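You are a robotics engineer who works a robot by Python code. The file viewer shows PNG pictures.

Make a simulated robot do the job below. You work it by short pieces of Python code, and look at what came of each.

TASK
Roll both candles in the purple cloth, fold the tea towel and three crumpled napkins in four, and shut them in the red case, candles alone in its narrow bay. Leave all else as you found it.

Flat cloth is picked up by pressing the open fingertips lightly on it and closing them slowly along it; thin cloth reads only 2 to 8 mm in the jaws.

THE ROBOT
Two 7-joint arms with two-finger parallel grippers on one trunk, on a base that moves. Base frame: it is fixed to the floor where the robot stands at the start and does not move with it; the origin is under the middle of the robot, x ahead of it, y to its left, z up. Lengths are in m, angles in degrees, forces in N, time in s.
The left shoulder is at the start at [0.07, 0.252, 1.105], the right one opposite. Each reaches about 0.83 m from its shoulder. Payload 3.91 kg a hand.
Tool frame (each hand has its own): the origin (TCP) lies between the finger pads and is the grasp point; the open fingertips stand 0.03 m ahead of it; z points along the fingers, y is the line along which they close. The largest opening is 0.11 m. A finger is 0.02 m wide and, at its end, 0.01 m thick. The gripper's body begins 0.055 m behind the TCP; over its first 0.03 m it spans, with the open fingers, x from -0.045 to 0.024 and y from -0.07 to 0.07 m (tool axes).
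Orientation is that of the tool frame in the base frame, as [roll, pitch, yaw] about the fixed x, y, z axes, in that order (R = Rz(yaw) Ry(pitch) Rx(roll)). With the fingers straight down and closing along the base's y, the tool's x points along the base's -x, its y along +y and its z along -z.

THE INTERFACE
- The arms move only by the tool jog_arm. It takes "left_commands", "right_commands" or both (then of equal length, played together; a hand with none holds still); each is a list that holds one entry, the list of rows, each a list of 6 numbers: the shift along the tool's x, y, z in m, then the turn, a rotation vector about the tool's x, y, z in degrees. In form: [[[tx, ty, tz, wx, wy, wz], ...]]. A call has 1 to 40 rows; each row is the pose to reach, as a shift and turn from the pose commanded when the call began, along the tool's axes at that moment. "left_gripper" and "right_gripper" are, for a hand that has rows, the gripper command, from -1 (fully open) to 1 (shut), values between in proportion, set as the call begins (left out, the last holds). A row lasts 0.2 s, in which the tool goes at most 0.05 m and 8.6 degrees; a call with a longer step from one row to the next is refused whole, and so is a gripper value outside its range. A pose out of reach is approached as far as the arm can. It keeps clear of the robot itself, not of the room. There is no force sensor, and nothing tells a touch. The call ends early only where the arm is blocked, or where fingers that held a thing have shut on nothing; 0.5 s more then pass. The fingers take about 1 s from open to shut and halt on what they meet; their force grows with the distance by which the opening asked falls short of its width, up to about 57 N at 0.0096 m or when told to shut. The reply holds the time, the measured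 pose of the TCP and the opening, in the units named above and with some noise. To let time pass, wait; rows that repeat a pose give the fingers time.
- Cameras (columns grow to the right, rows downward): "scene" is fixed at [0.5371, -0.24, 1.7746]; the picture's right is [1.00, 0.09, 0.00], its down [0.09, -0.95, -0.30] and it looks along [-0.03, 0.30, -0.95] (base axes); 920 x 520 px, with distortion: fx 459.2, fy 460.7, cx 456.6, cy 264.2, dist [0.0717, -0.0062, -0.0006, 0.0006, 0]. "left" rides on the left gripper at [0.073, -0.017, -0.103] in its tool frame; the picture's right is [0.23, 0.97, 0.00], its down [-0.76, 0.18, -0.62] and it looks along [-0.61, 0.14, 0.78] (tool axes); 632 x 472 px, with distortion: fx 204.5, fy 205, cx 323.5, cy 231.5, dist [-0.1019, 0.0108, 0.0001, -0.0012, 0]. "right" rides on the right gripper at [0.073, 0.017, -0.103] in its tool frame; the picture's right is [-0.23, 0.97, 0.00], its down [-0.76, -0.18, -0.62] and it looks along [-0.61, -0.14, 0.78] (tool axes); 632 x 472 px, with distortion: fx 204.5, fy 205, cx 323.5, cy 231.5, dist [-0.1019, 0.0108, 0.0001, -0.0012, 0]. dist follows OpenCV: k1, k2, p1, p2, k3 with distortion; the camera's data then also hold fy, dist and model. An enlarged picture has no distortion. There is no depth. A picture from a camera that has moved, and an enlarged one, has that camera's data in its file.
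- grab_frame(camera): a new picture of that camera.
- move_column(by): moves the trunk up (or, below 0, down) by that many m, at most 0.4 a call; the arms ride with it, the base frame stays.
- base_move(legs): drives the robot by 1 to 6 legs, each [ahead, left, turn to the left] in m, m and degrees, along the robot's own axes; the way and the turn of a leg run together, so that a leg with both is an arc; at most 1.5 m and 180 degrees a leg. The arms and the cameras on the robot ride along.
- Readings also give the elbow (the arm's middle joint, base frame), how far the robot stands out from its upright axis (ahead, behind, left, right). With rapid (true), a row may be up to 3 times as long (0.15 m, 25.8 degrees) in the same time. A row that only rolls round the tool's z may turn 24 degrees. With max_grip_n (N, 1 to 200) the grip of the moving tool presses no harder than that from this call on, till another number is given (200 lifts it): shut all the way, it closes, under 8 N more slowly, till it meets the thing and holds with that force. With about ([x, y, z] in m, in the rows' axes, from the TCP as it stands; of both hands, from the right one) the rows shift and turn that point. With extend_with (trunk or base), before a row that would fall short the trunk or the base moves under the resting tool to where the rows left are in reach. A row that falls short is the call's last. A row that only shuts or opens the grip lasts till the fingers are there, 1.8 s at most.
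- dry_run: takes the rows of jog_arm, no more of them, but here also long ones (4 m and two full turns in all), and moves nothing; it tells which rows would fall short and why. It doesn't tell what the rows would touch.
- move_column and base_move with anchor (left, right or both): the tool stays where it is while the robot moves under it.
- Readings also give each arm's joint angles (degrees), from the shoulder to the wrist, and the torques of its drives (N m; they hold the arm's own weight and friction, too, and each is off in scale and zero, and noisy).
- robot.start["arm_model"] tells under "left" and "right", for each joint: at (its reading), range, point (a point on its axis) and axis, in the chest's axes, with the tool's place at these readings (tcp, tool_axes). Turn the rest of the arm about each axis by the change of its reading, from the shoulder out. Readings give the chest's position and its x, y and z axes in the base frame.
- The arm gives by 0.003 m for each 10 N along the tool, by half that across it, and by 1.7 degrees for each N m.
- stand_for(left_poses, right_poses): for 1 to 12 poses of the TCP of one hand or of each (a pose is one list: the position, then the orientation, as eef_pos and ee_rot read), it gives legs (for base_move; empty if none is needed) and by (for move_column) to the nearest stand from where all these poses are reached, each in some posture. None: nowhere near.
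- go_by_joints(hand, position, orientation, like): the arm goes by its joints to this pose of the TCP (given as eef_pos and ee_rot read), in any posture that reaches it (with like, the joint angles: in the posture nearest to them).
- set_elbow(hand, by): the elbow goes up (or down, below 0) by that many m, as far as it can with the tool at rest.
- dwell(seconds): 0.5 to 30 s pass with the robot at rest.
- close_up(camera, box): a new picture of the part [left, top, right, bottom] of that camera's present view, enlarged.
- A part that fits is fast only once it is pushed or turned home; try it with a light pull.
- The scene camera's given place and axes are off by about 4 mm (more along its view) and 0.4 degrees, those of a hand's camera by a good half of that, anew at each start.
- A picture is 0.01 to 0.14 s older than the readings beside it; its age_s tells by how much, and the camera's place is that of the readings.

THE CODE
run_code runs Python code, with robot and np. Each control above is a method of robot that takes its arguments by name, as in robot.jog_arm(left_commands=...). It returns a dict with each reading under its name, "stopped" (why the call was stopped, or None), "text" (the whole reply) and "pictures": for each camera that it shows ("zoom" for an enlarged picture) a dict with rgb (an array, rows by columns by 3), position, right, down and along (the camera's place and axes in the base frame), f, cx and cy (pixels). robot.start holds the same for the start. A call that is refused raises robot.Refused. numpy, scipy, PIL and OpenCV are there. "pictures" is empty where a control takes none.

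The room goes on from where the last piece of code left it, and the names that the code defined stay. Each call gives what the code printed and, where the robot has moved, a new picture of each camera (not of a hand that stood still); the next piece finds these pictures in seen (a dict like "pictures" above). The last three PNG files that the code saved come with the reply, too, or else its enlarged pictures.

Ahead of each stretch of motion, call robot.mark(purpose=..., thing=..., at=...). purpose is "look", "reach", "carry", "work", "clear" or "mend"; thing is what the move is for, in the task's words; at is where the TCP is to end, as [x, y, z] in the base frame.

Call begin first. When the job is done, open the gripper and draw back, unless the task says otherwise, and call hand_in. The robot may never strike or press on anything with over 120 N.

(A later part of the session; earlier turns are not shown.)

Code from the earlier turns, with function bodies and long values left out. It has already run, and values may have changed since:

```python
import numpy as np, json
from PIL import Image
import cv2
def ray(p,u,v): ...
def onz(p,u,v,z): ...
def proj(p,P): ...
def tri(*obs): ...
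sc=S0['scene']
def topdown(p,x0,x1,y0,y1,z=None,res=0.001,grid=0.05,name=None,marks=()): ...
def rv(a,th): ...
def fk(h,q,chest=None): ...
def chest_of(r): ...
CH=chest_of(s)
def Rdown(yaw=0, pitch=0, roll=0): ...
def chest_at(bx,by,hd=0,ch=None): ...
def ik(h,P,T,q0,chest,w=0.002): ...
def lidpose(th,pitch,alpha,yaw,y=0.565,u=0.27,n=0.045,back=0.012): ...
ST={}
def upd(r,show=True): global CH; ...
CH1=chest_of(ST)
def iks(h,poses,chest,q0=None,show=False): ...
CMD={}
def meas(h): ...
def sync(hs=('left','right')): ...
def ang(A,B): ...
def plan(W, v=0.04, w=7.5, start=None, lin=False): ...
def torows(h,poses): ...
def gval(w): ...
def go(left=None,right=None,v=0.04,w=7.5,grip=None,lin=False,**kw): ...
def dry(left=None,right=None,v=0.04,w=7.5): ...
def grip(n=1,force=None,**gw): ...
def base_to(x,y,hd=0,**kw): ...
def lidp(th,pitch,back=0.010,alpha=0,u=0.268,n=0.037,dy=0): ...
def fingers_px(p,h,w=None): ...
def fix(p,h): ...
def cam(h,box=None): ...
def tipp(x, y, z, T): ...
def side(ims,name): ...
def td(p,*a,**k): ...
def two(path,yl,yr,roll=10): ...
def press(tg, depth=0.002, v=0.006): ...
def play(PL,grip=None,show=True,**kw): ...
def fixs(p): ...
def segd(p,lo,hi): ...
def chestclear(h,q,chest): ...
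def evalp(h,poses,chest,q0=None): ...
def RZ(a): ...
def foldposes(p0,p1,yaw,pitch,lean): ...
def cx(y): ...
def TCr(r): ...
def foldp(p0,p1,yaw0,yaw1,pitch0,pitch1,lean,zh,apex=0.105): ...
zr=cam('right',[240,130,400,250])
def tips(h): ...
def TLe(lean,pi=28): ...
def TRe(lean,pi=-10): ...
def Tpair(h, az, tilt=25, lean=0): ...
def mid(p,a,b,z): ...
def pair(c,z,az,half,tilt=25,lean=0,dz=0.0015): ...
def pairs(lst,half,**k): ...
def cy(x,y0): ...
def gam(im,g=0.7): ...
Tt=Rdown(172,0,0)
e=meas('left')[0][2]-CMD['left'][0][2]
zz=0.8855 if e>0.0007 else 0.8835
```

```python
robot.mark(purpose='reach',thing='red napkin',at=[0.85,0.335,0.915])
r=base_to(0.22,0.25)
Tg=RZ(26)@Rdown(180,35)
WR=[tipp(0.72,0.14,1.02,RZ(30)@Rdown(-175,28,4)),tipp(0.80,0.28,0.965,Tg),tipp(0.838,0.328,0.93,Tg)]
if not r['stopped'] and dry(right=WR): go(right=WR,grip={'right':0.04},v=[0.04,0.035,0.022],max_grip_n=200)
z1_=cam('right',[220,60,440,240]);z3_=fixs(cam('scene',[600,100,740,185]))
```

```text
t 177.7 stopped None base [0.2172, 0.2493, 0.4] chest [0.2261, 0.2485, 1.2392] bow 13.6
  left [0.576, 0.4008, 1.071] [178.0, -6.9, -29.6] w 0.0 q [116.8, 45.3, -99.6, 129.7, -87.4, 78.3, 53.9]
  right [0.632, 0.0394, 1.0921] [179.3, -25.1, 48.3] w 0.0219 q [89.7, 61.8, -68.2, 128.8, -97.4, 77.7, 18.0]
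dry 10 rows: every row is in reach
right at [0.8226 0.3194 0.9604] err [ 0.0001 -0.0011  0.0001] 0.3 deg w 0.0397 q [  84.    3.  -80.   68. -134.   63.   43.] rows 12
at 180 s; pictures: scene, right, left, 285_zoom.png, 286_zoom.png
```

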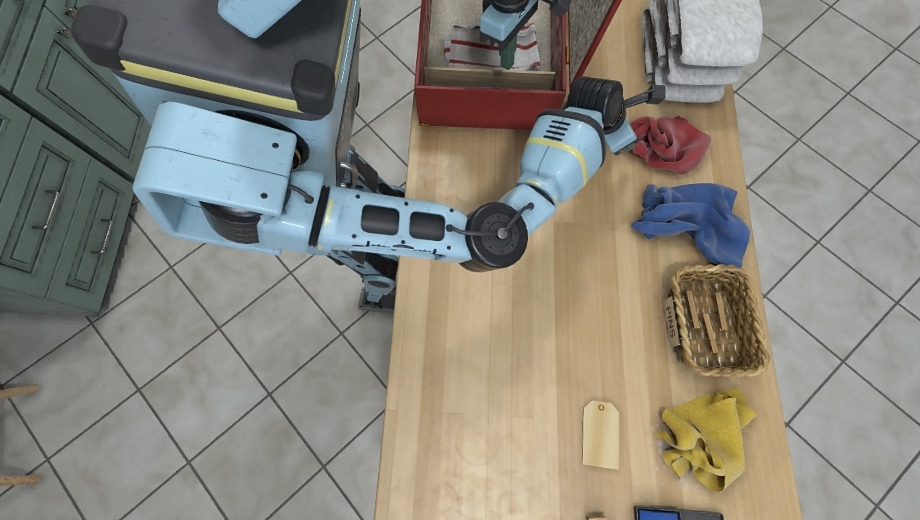

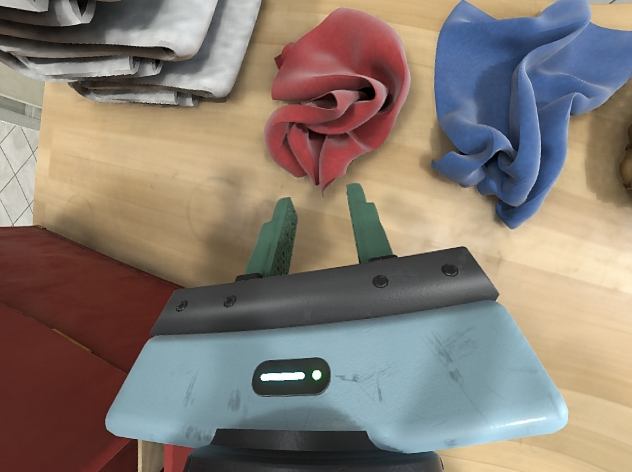

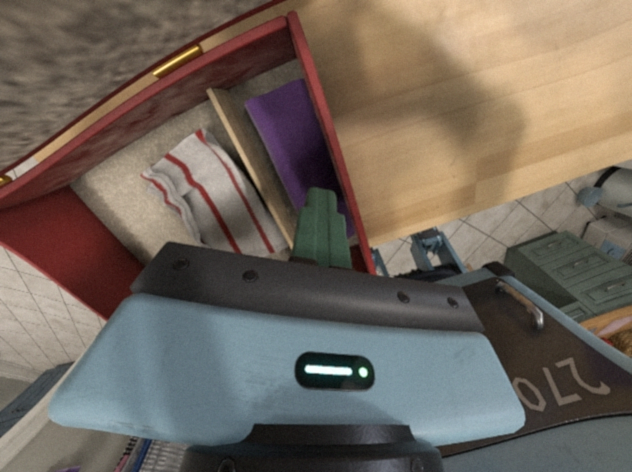

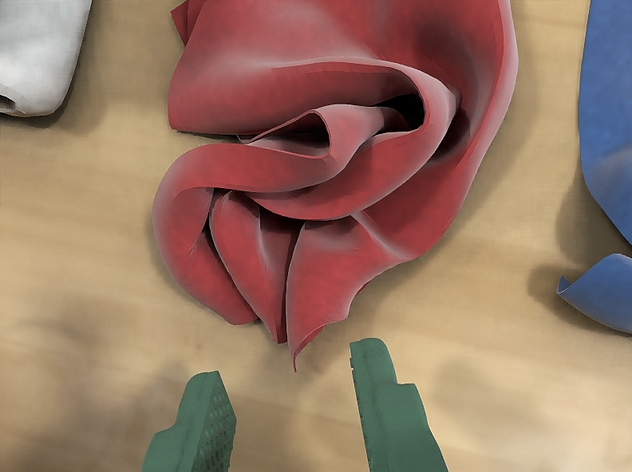

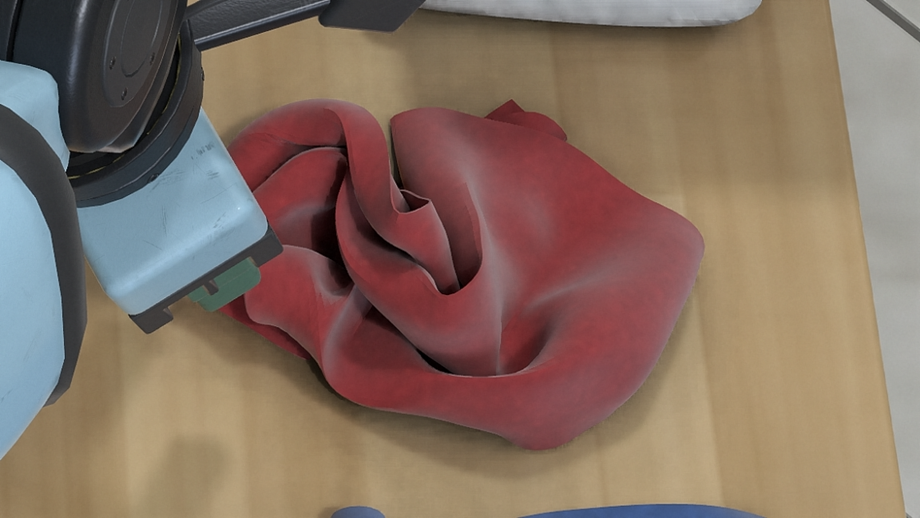

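```python
z2_=cam('right',[275,130,375,205])
Image.fromarray(gam(z2_['rgb'])).resize((1264,944),Image.LANCZOS).save('a.png')
print('tip',tri((z1_,295,371),(z3_,175,275)))
print('edge a',tri((z1_,348,317),(z3_,250,320)),'edge b',tri((z1_,303,225),(z3_,335,258)),'next',tri((z1_,280,342),(z3_,190,263)),tri((z1_,233,323),(z3_,196,218)))
print('far corner',tri((z1_,171,12),(z3_,513,99)))
```

```text
tip (array([0.8445, 0.3334, 0.8972]), [0.0003, 0.0003])
edge a (array([0.8706, 0.3188, 0.8957]), [0.0002, 0.0002]) edge b (array([0.8998, 0.3449, 0.8982]), [0.0006, 0.0006]) next (array([0.8541, 0.3446, 0.8877]), [0.0013, 0.0013]) (array([0.858 , 0.3676, 0.8818]), [0.0007, 0.0007])
far corner (array([0.9689, 0.4202, 0.893 ]), [0.0006, 0.0006])
at 180 s; pictures: a.png
```

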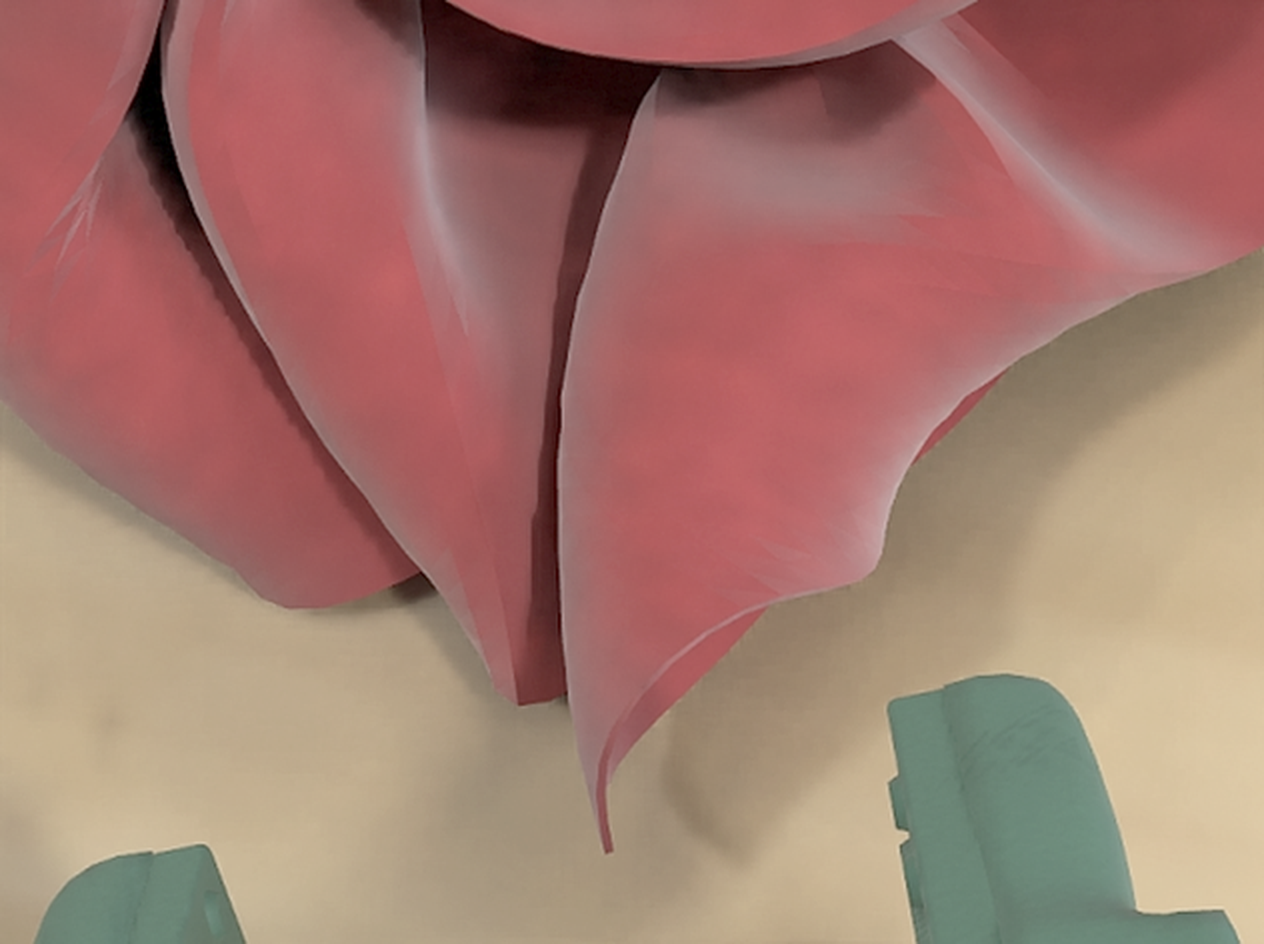

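```python
g=np.array([0.8445,0.3334,0])+RZ(26)@np.array([0.021,-0.006,0])
go(right=[tipp(g[0]-0.012,g[1]-0.005,0.905,Tg),tipp(g[0],g[1],0.888,Tg)],v=[0.018,0.01],grip={'right':0.033})
a=cam('right',[260,140,380,230])
grip(right=0,force=7)
b=cam('right',[260,140,380,230]);side([gam(a['rgb']),gam(b['rgb'])],'a.png')
```

```text
right at [0.8505 0.3286 0.9176] err [-0.     -0.0011 -0.0007] 0.4 deg w 0.0327 q [  82.   -4.  -81.   52. -133.   54.   36.] rows 5
right at [0.8503 0.3289 0.9178] err [-0.0002 -0.0008 -0.0005] 0.2 deg w 0.0022 q [  82.   -4.  -81.   52. -134.   55.   36.] rows 1
at 185 s; pictures: scene, right, a.png
```

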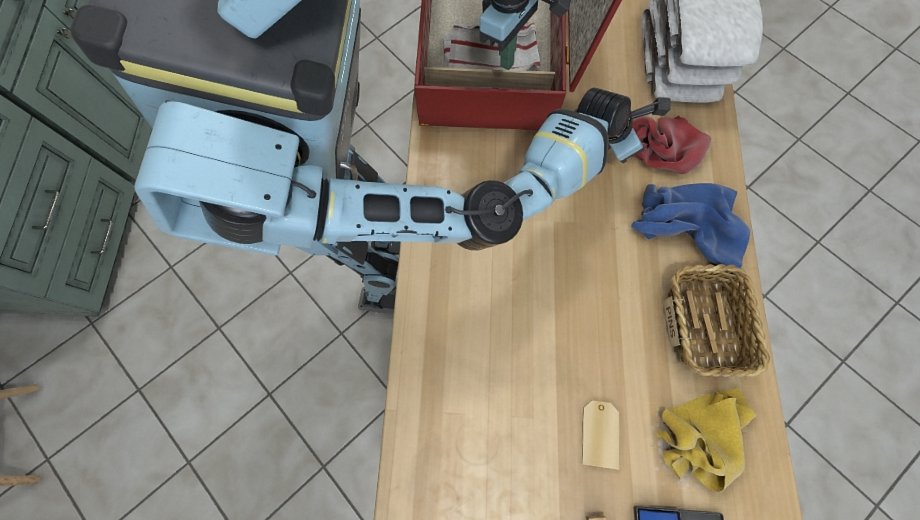

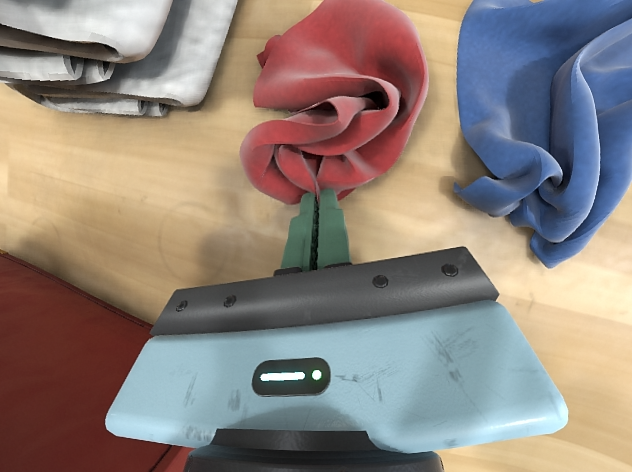

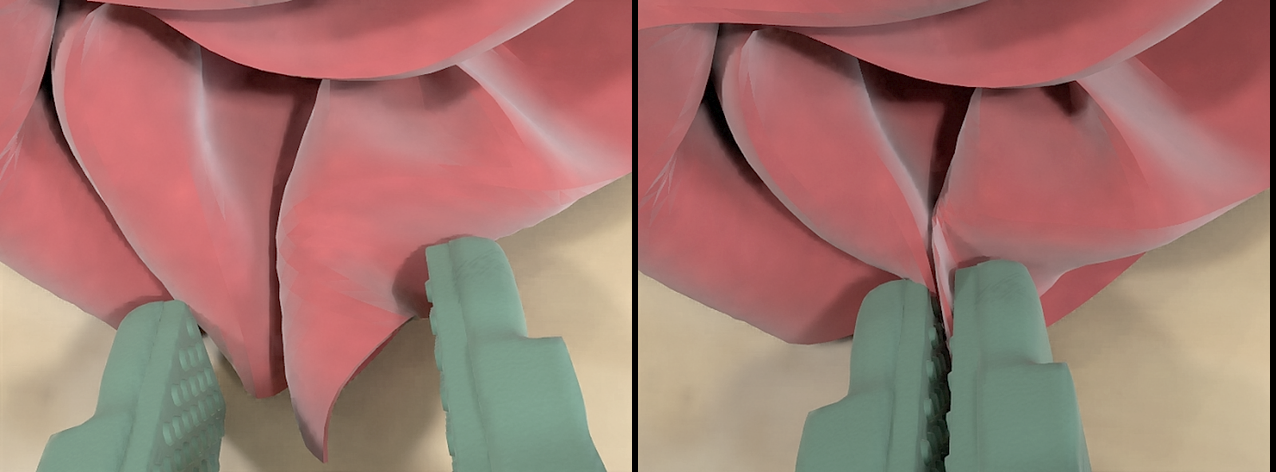

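```python
def Taim(az,pitch,spin=180): return RZ(az)@Rdown(spin,pitch)
def tp(p,T): return (np.array(p,float)-0.03*T[:,2],T)
WR=[tp([0.855,0.33,0.93],Tg),tp([0.835,0.30,1.05],Taim(28,42)),tp([0.78,0.20,1.21],Taim(32,55)),tp([0.70,0.03,1.30],Taim(40,68))]
WL=[tp([0.58,0.39,1.05],Taim(-33,10)),tp([0.585,0.37,1.07],Taim(-42,25)),tp([0.60,0.30,1.10],Taim(-58,50)),tp([0.62,0.235,1.12],Taim(-68,75))]
print(evalp('left',WL,CH),evalp('right',WR,CH))
robot.mark(purpose='carry',thing='red napkin',at=list(WR[-1][0]))
if dry(left=WL,right=WR): go(left=WL,right=WR,v=[0.02,0.035,0.04,0.035],grip={'left':0.05},max_grip_n=50)
```

```text
(np.float64(0.0), np.float64(0.088), 131, 140, 44, 78) (np.float64(0.0), np.float64(0.057), 61, 126, 0, 73)
dry 15 rows: every row is in reach
left at [0.6101 0.2602 1.1275] err [ 0.001  -0.0017 -0.0003] 0.1 deg w 0.05 q [  89.   49.  -86.  133. -144.   22.   44.] rows 17
right at [0.6799 0.0101 1.311 ] err [ 0.0012 -0.002  -0.0002] 0.2 deg w 0.0022 q [ 90.  71. -45. 126. -93.  54.  19.] rows 17
at 189 s; pictures: scene, right, left
```

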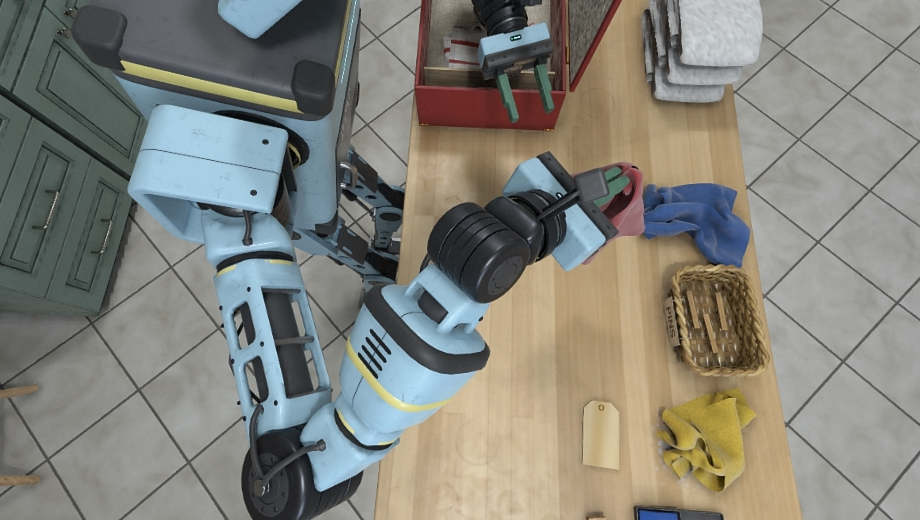

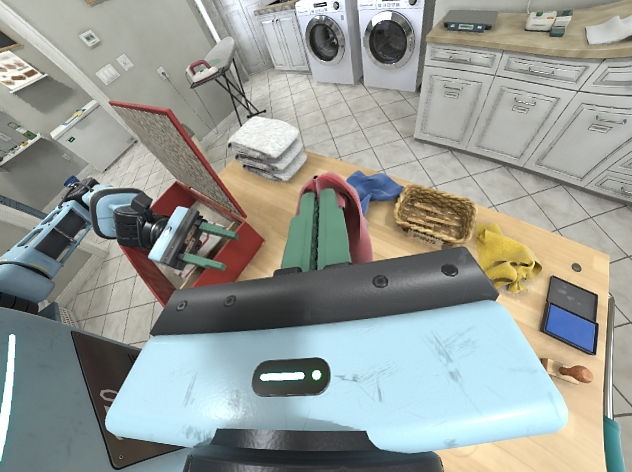

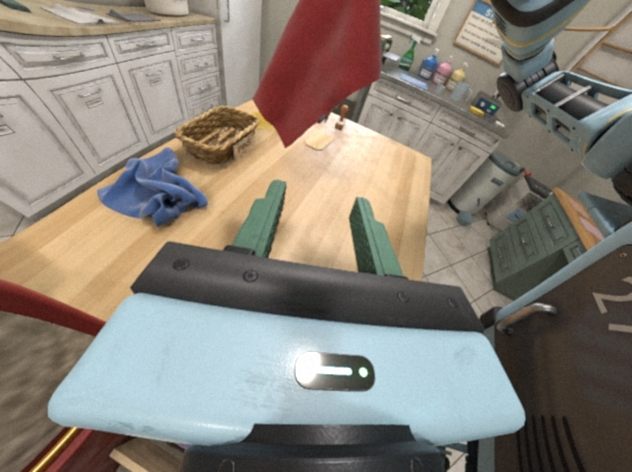

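```python
z1_=cam('left',[210,0,430,165]);z2_=cam('right',[250,150,410,280]);z3_=fixs(cam('scene',[540,140,700,280]))
def atdist(p,u,v,c):
    o,d=ray(p,u,v);t=((c[0]-o[0])*d[0]+(c[1]-o[1])*d[1])/(d[0]**2+d[1]**2);return o+t*d
Lf=cam('left')
for uv in((286,147),(253,99),(380,77),(340,0)):print(uv,atdist(Lf,*uv,(0.70,0.03)))
```

```text
(286, 147) [0.7497 0.0575 1.0222]
(253, 99) [0.7856 0.0979 1.1006]
(380, 77) [0.6447 0.0212 1.1618]
(340, 0) [0.7157 0.0363 1.224 ]
at 193 s; pictures: 297_zoom.png, 298_zoom.png, 299_zoom.png
```

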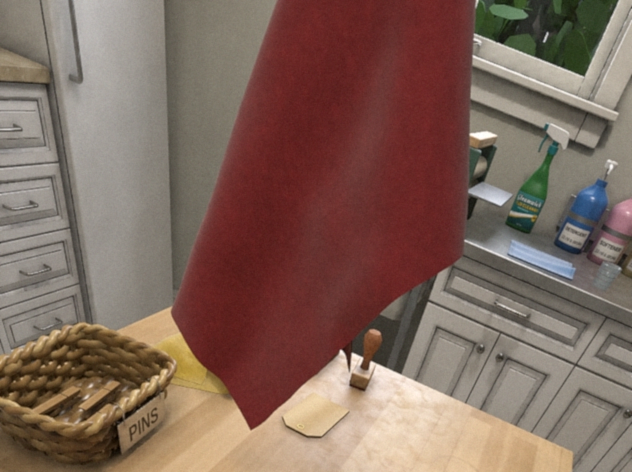

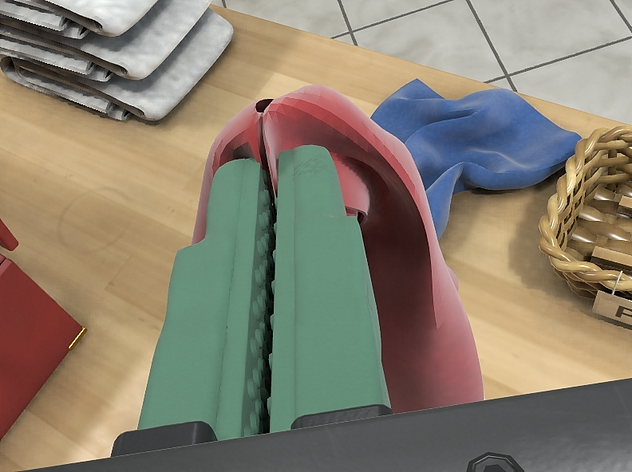

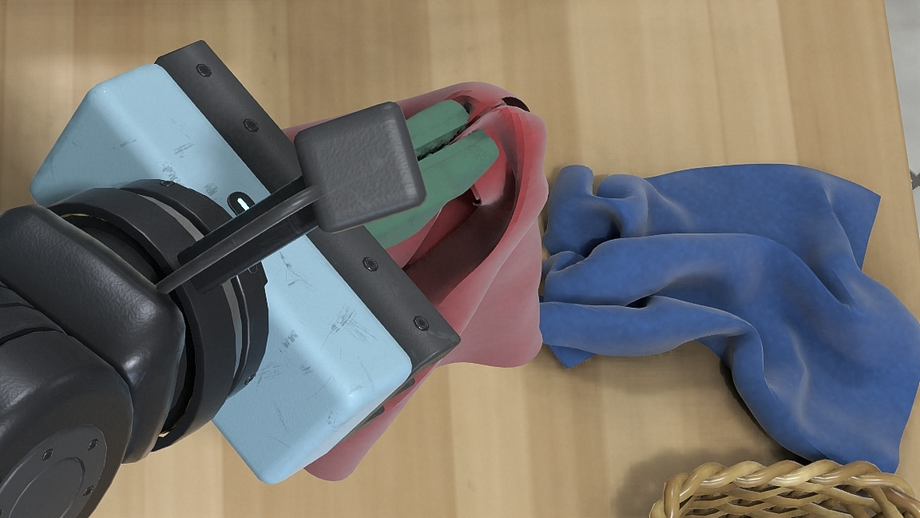

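```python
WR=[tp([0.705,0.03,1.27],Taim(32,45,140)),tp([0.71,0.03,1.235],Taim(22,28,95))]
print(evalp('right',WR,CH))
robot.mark(purpose='work',thing='red napkin',at=list(WR[-1][0]))
if dry(right=WR): go(right=WR,v=0.03,w=7)
z1_=cam('left',[190,0,470,210]);z2_=cam('right',[200,60,440,280]);z3_=fixs(cam('scene',[520,140,700,290]))
```

```text
(np.float64(0.0), np.float64(0.176), 110, 118, 49, 98)
dry 15 rows: every row is in reach
right at [0.6974 0.0228 1.2604] err [ 0.0005 -0.0019 -0.0011] 0.2 deg w 0.0022 q [107.  49. -58. 110. -94. 100. 123.] rows 16
at 198 s; pictures: scene, right, 303_zoom.png, 304_zoom.png, 305_zoom.png
```

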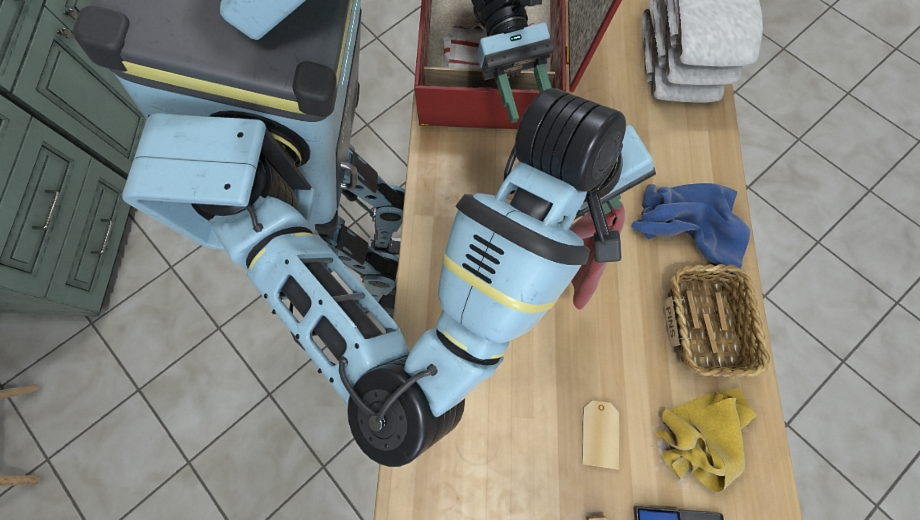

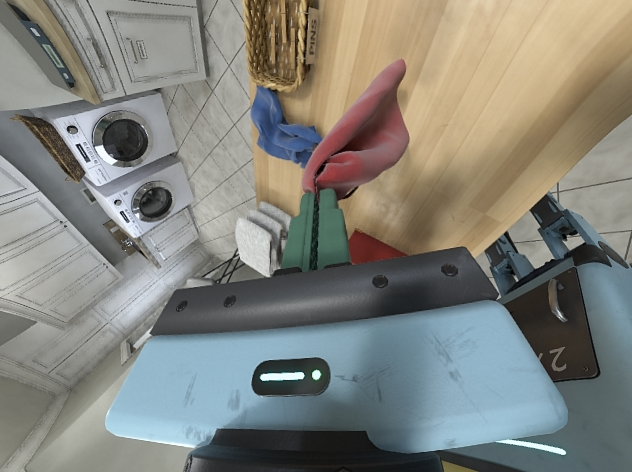

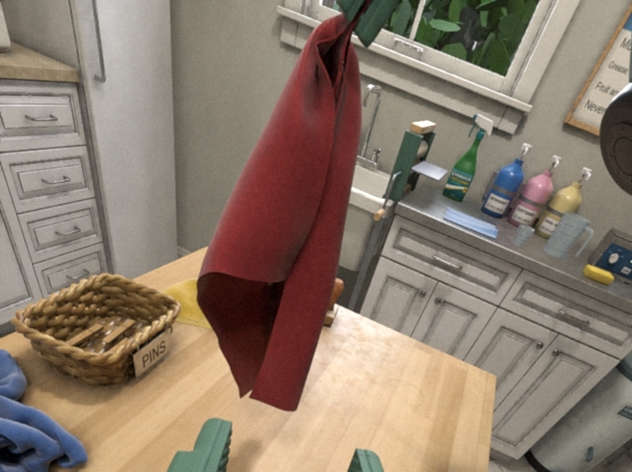

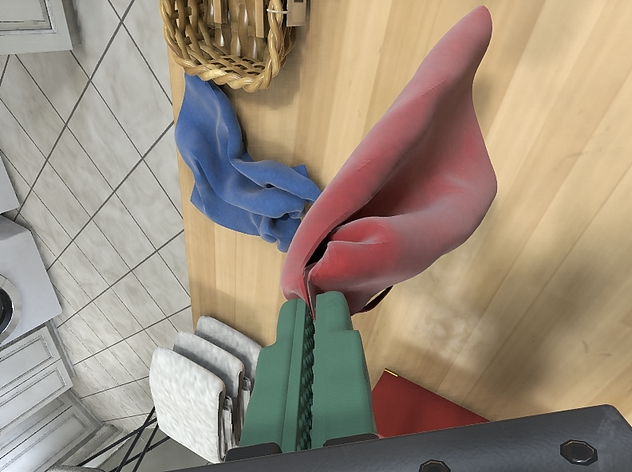

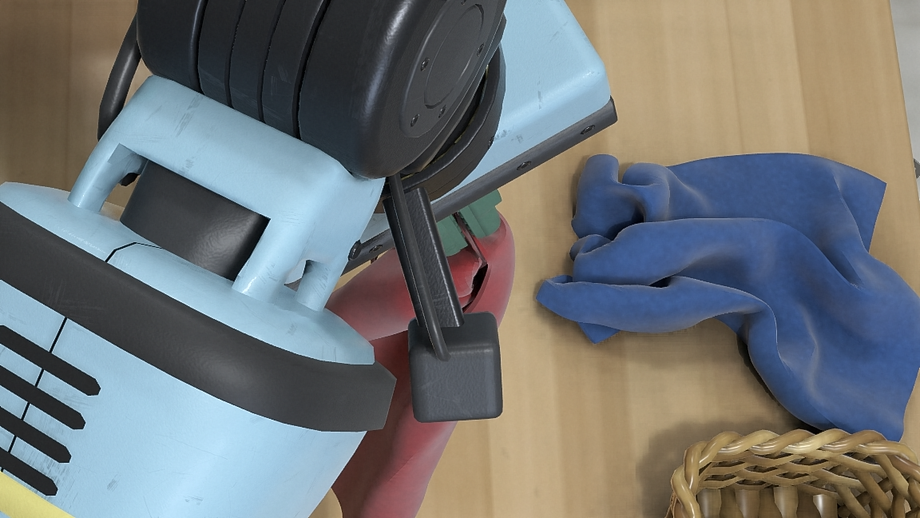

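```python
za_=cam('left',[260,0,380,90]);zb_=cam('left',[240,90,380,195])
Image.fromarray(gam(za_['rgb'],0.6)).resize((1100,821),Image.LANCZOS).save('a.png');Image.fromarray(gam(zb_['rgb'],0.55)).resize((1100,821),Image.LANCZOS).save('b.png')
for uv in((250,398),(297,410),(240,398),(283,283),(197,280),(335,300),(318,60),(345,20)):print(uv,atdist(z1_,*uv,(0.71,0.04)))
```

```text
(250, 398) [0.7278 0.0482 0.9825]
(297, 410) [0.6792 0.0315 0.9828]
(240, 398) [0.7367 0.0533 0.9808]
(283, 283) [0.716  0.0425 1.0991]
(197, 280) [0.7706 0.0816 1.091 ]
(335, 300) [0.6734 0.0306 1.099 ]
(318, 60) [0.7183 0.0435 1.2143]
(345, 20) [0.7088 0.0395 1.2301]
at 198 s; pictures: a.png, b.png
```

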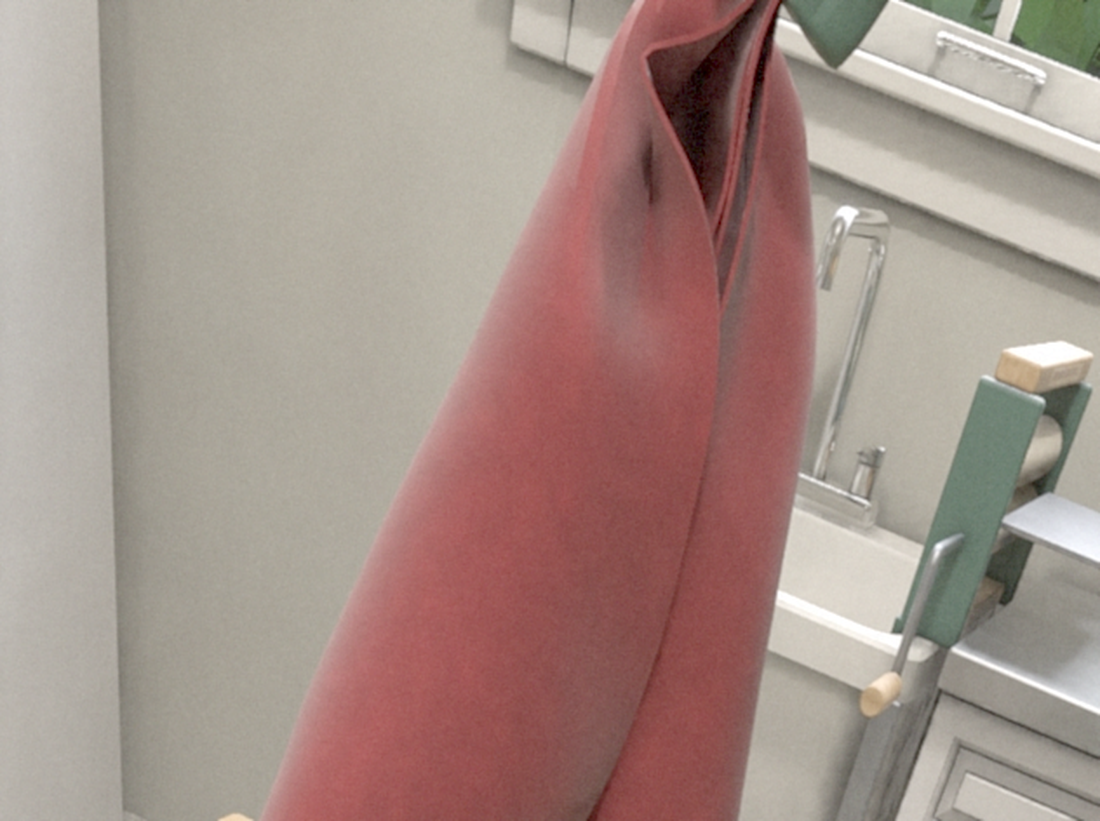

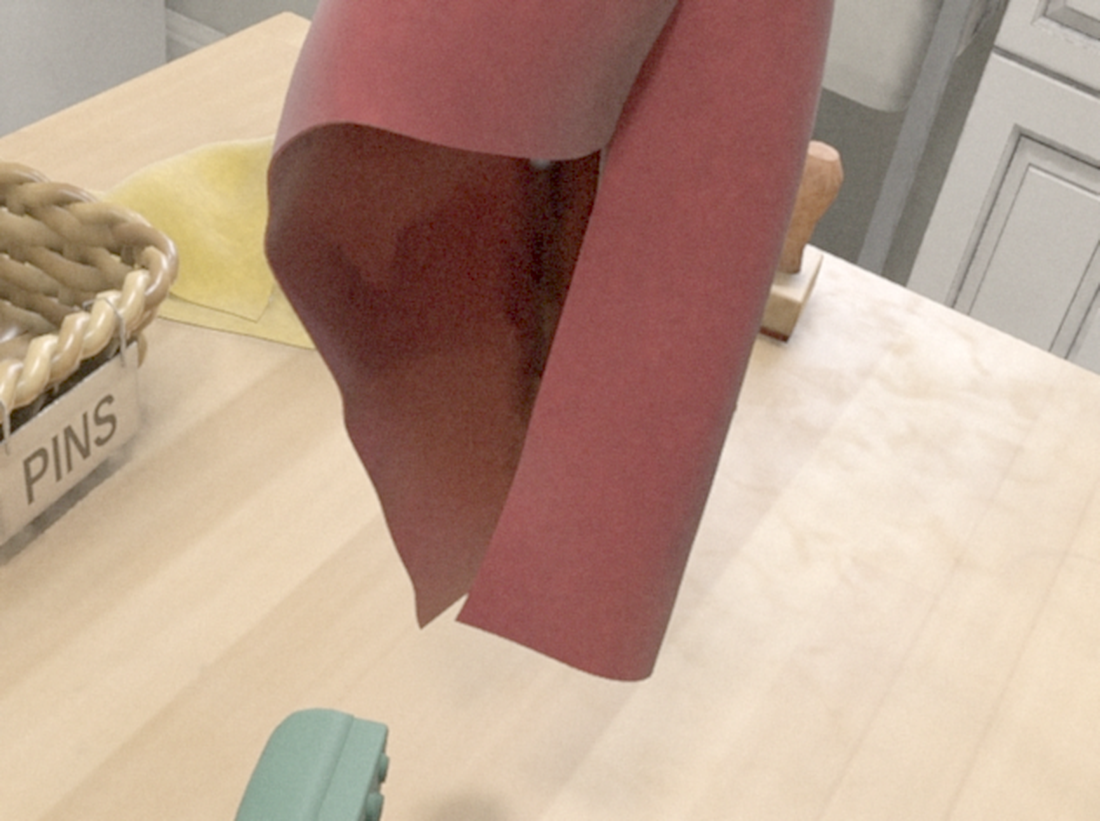

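```python
WR=[tp([0.71,0.03,1.255],Taim(28,35,150))]
robot.mark(purpose='work',thing='red napkin',at=list(WR[-1][0]))
if dry(right=WR): go(right=WR,v=0.03,w=6.5)
z1_=cam('left',[190,0,470,210]);zb_=cam('left',[240,80,380,185])
Image.fromarray(gam(z1_['rgb'],0.6)).save('a.png');Image.fromarray(gam(zb_['rgb'],0.55)).save('b.png')
```

```text
dry 9 rows: every row is in reach
right at [0.6956 0.0205 1.2789] err [ 0.0008 -0.0014 -0.0007] 0.2 deg w 0.0022 q [106.  52. -55. 112. -93.  94.  62.] rows 10
at 201 s; pictures: scene, right, a.png, b.png
```

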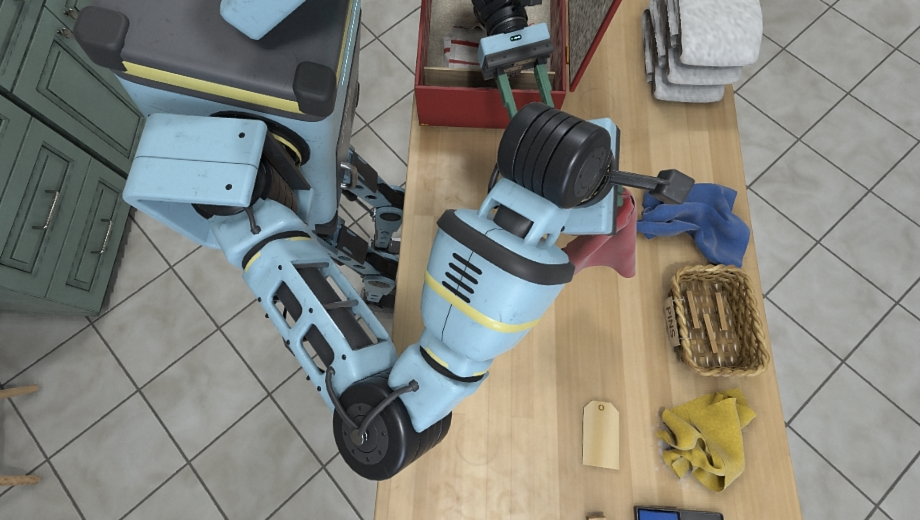

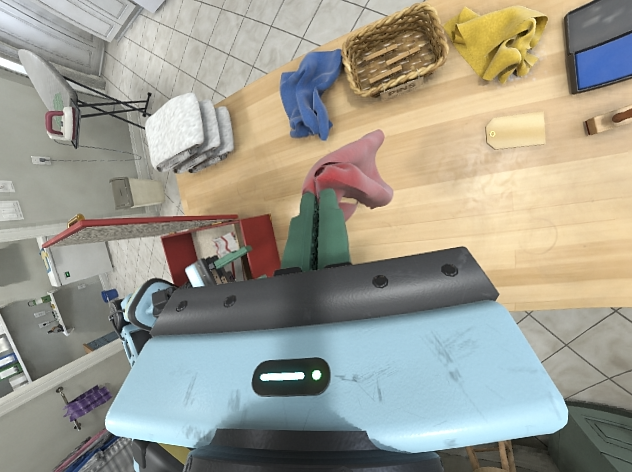

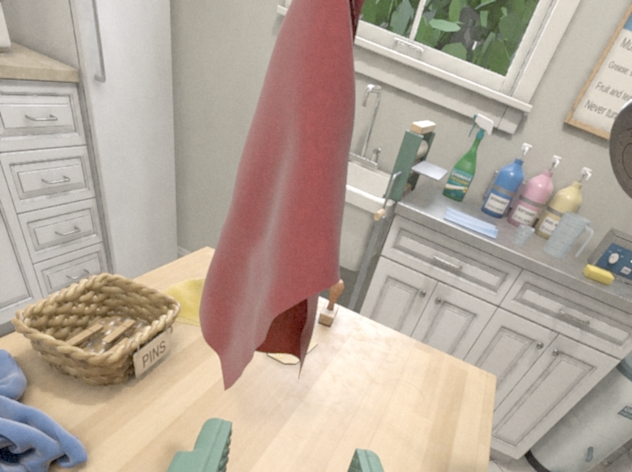

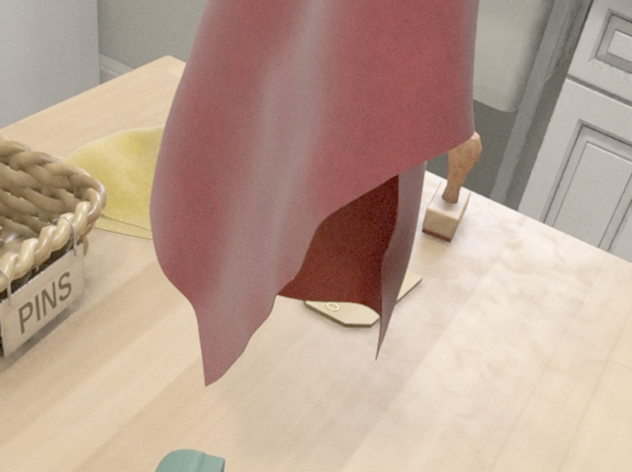

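```python
z2_=cam('right',[300,120,420,230])
o,d=ray(zb_,376,362);pts=[o+t*d for t in np.arange(0.28,0.46,0.02)]
im=gam(z2_['rgb']).copy()
for p,(u,v) in zip(pts,proj(z2_,pts)):
    cv2.drawMarker(im,(int(u),int(v)),(0,255,0),cv2.MARKER_CROSS,7,1)
print(np.array(pts));print(proj(z2_,pts))
Image.fromarray(im).resize((1100,821)).save('a.png')
```

```text
[[ 0.6618  0.1142  1.0726]
 [ 0.6666  0.0981  1.0617]
 [ 0.6715  0.0821  1.0508]
 [ 0.6763  0.066   1.0399]
 [ 0.6811  0.05    1.029 ]
 [ 0.686   0.0339  1.0181]
 [ 0.6908  0.0179  1.0072]
 [ 0.6956  0.0018  0.9963]
 [ 0.7005 -0.0143  0.9854]]
[[157.1155 480.2355]
 [198.9348 461.4953]
 [240.1624 443.0202]
 [280.8109 424.8047]
 [320.8923 406.8433]
 [360.4184 389.1307]
 [399.4008 371.6618]
 [437.8504 354.4316]
 [475.7783 337.4353]]
at 201 s; pictures: a.png
```

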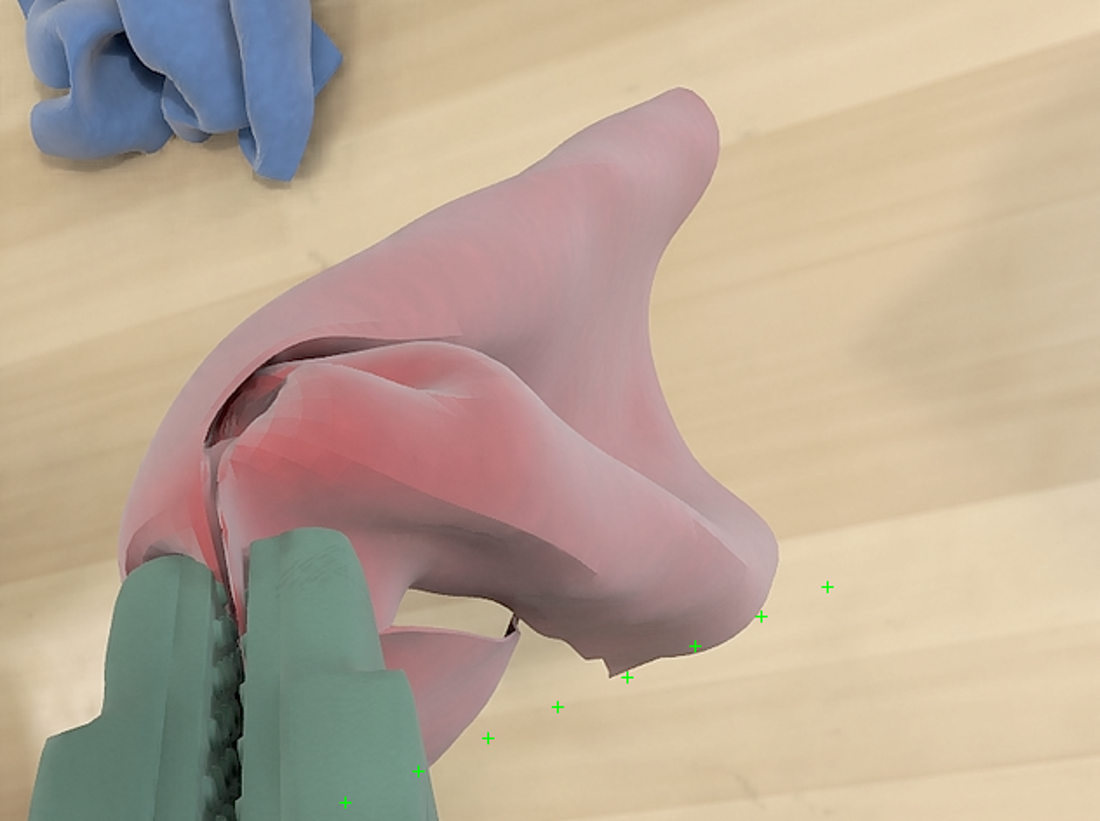

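```python
B=np.array([0.685,0.0375,1.0205]);Tb=Taim(-76,72)
gB=B+np.array([0.002,-0.017,0.008])
WL=[tp([0.645,0.16,1.075],Taim(-72,73)),tp(gB-0.055*Tb[:,2],Tb)]
robot.mark(purpose='reach',thing='red napkin',at=list(tp(gB,Tb)[0]))
if dry(left=WL+[tp(gB,Tb)]): go(left=WL,v=[0.035,0.025],grip={'left':0.036},max_grip_n=200)
zc_=cam('left',[230,90,410,225]);z2_=cam('right',[300,120,420,230])
print(proj(zc_,[B,gB]))
side([gam(zc_['rgb'],0.6),gam(z2_['rgb'])],'a.png')
```

```text
dry 7 rows: every row is in reach
left at [0.668  0.0977 1.0548] err [ 0.0006 -0.0012  0.    ] 0.3 deg w 0.0359 q [  91.   17.  -96.  100. -138.   14.   35.] rows 8
[[300.378  358.7494]
 [318.2536 299.1459]]
at 203 s; pictures: scene, left, a.png
```

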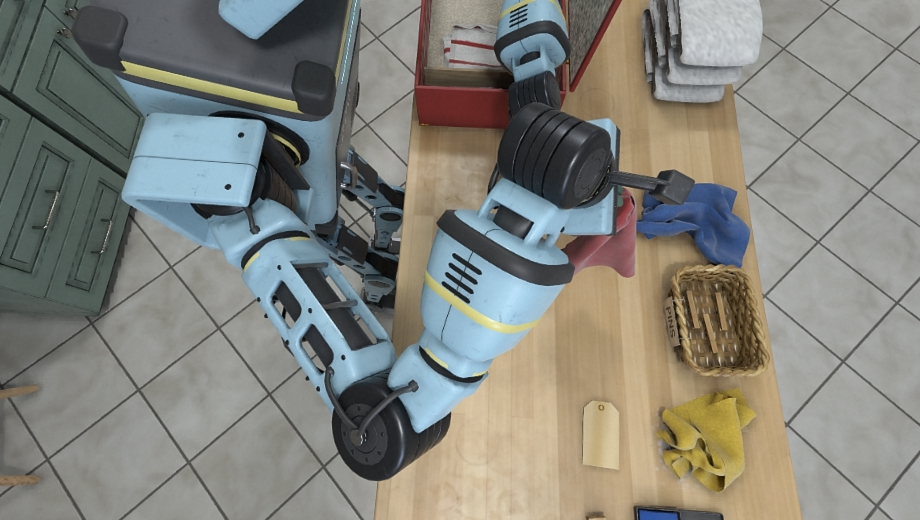

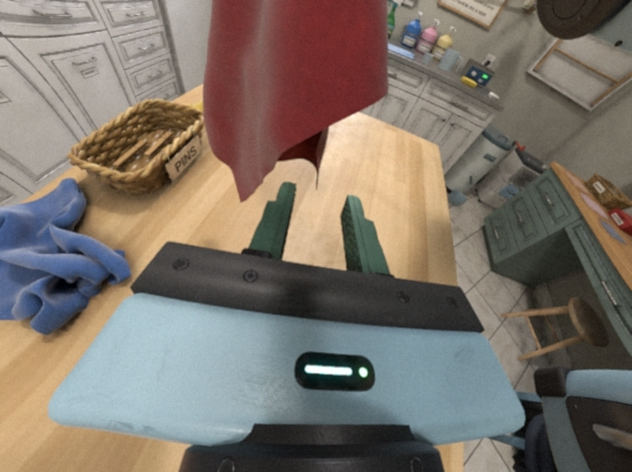

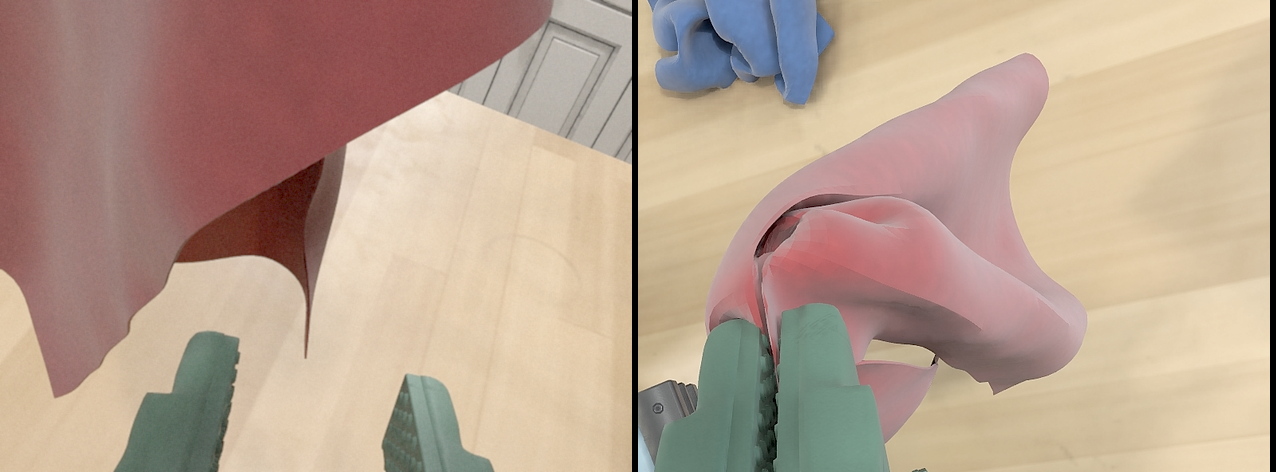

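```python
B2,res=tri((zc_,306,359),(zb_,376,362),(z2_,350,389));print(B2,res)
gB=B2+np.array([0.002,-0.019,0.007])
go(left=[tp(gB,Tb)],v=0.018)
a=cam('left',[260,140,380,230])
grip(left=0,force=50)
b=cam('left',[260,140,380,230]);side([gam(a['rgb']),gam(b['rgb'])],'a.png')
```

```text
[0.6851 0.0375 1.0207] [0.0017, 0.0003, 0.0019]
left at [0.6811 0.0446 1.0374] err [ 0.0009 -0.0016  0.0004] 0.4 deg w 0.0359 q [  89.    8.  -96.   88. -136.   12.   33.] rows 4
left at [0.6811 0.0446 1.0374] err [ 0.0009 -0.0016  0.0004] 0.3 deg w 0.0016 q [  89.    8.  -96.   88. -136.   12.   33.] rows 1
at 205 s; pictures: scene, left, a.png
```

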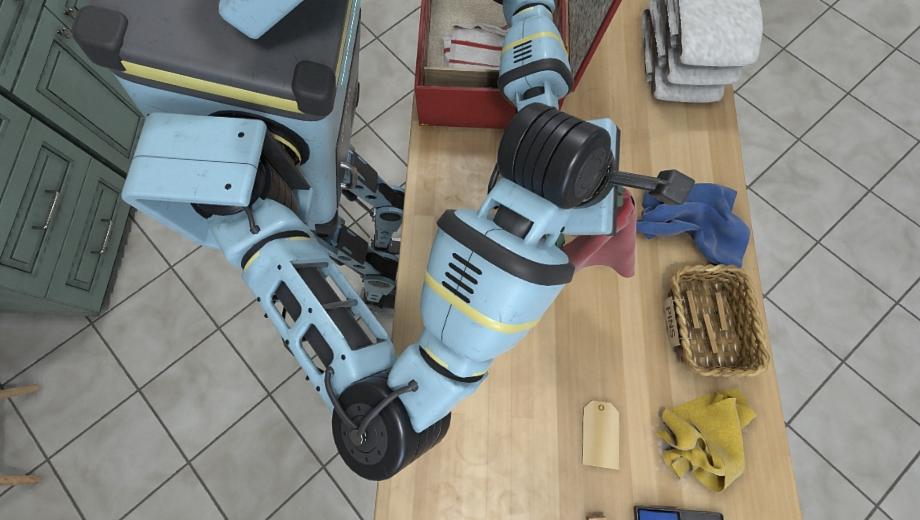

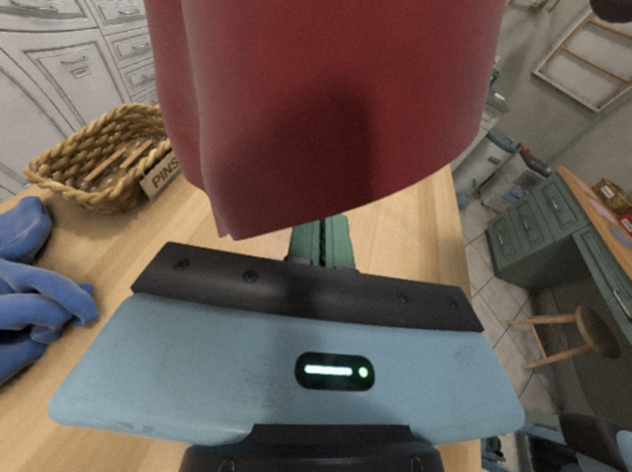

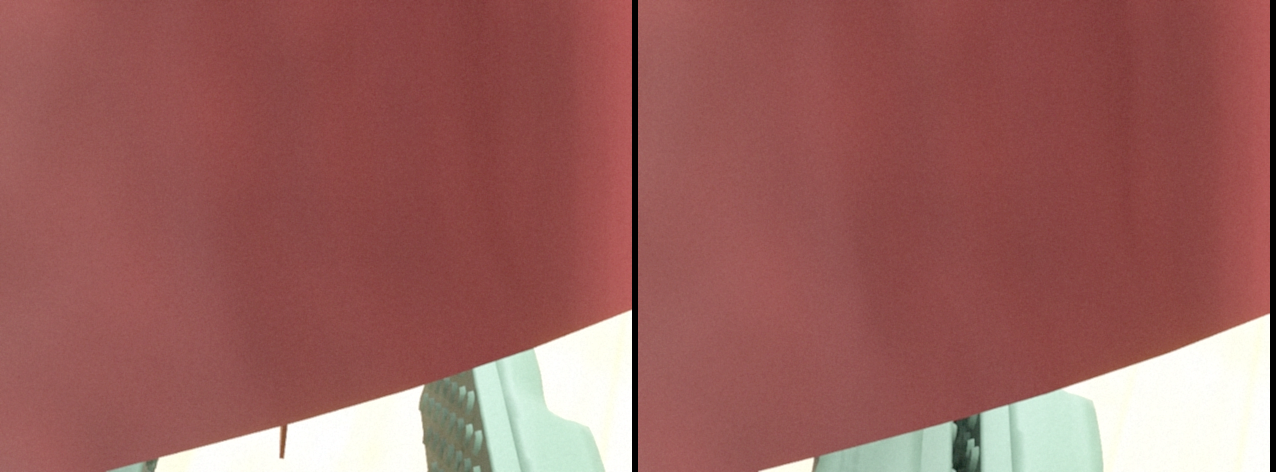

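```python
WL=[tp([0.65,0.10,1.05],Taim(-74,66)),tp([0.65,0.17,1.15],Taim(-72,50)),tp([0.68,0.15,1.25],Taim(-68,44)),tp([0.70,0.09,1.285],Taim(-62,42))]
WR=[tp([0.705,0.01,1.24],Taim(35,38,158)),tp([0.70,-0.04,1.17],Taim(50,48,170)),tp([0.69,-0.02,1.11],Taim(62,62)),tp([0.69,0.03,1.075],Taim(68,72))]
print(evalp('left',WL,CH),evalp('right',WR,CH))
robot.mark(purpose='work',thing='red napkin',at=list(WL[-1][0]))
if dry(left=WL,right=WR): go(left=WL,right=WR,v=0.03)
```

```text
(np.float64(0.0), np.float64(0.056), 82, 114, 6, 64) (np.float64(0.0), np.float64(0.197), 112, 115, 58, 86)
dry 12 rows: every row is in reach
left at [0.6903 0.1056 1.3013] err [-0.0003 -0.0021 -0.006 ] 1.5 deg w 0.0016 q [134.   6. -92.  81. -72.  57.  17.] rows 15
right at [0.6814 0.0012 1.0903] err [ 0.0021 -0.0023  0.006 ] 1.1 deg w 0.0022 q [ 56.  73. -50. 112. -42.  36. -68.] rows 15
at 209 s; pictures: scene, right, left
```

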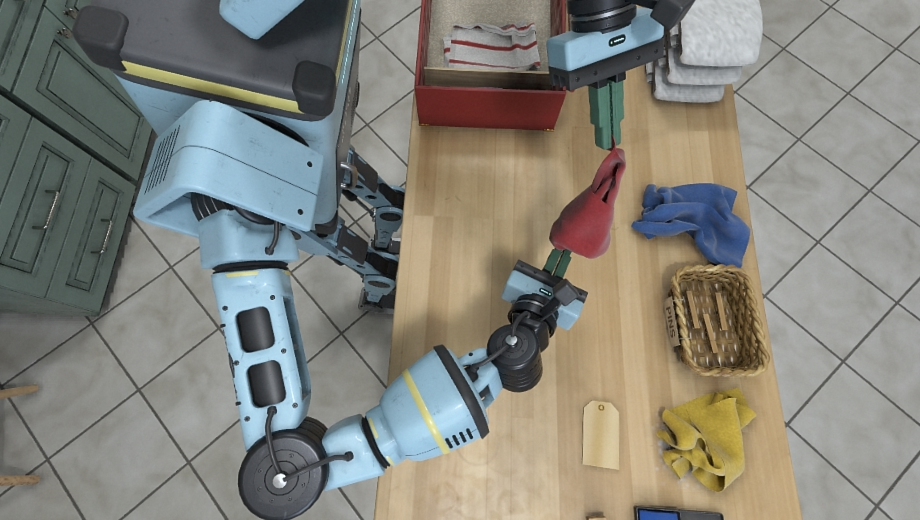

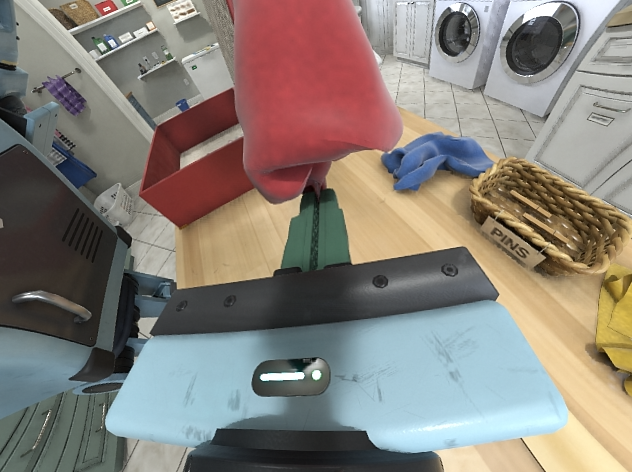

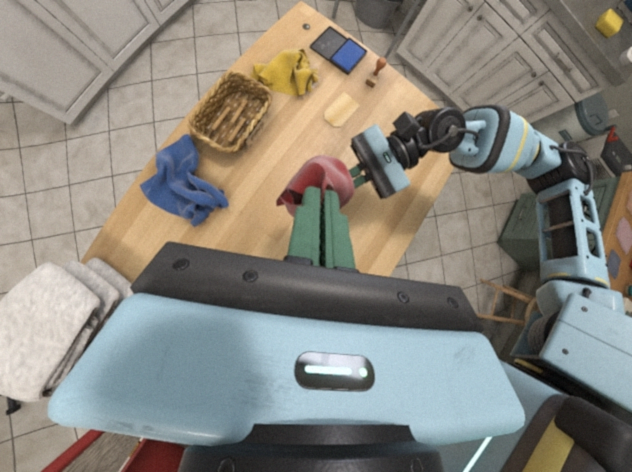

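```python
robot.mark(purpose='clear',thing='red napkin',at=[0.67,-0.03,1.10])
go(right=[tp([0.69,0.033,1.092],Taim(68,72))],v=0.01)
grip(right=0.04,force=200)
go(right=[tp([0.675,-0.01,1.095],Taim(68,76))],v=0.02)
z2_=cam('right',[190,0,470,250]);z1_=cam('left',[240,110,400,250]);z3_=fixs(cam('scene',[520,120,680,290]))
```

```text
right at [0.6806 0.0039 1.1031] err [ 0.0013 -0.0026  0.0018] 0.7 deg w 0.0022 q [ 58.  74. -50. 113. -43.  37. -65.] rows 2
right at [0.6798 0.0042 1.1002] err [ 0.0005 -0.0023 -0.0011] 0.1 deg w 0.0402 q [ 58.  74. -51. 113. -44.  37. -64.] rows 1
right at [ 0.6646 -0.0384  1.1015] err [ 0.0005 -0.0014 -0.0008] 0.2 deg w 0.0402 q [ 48.  80. -43. 111. -27.  40. -81.] rows 3
at 215 s; pictures: scene, right, left, 331_zoom.png, 332_zoom.png, 333_zoom.png
```

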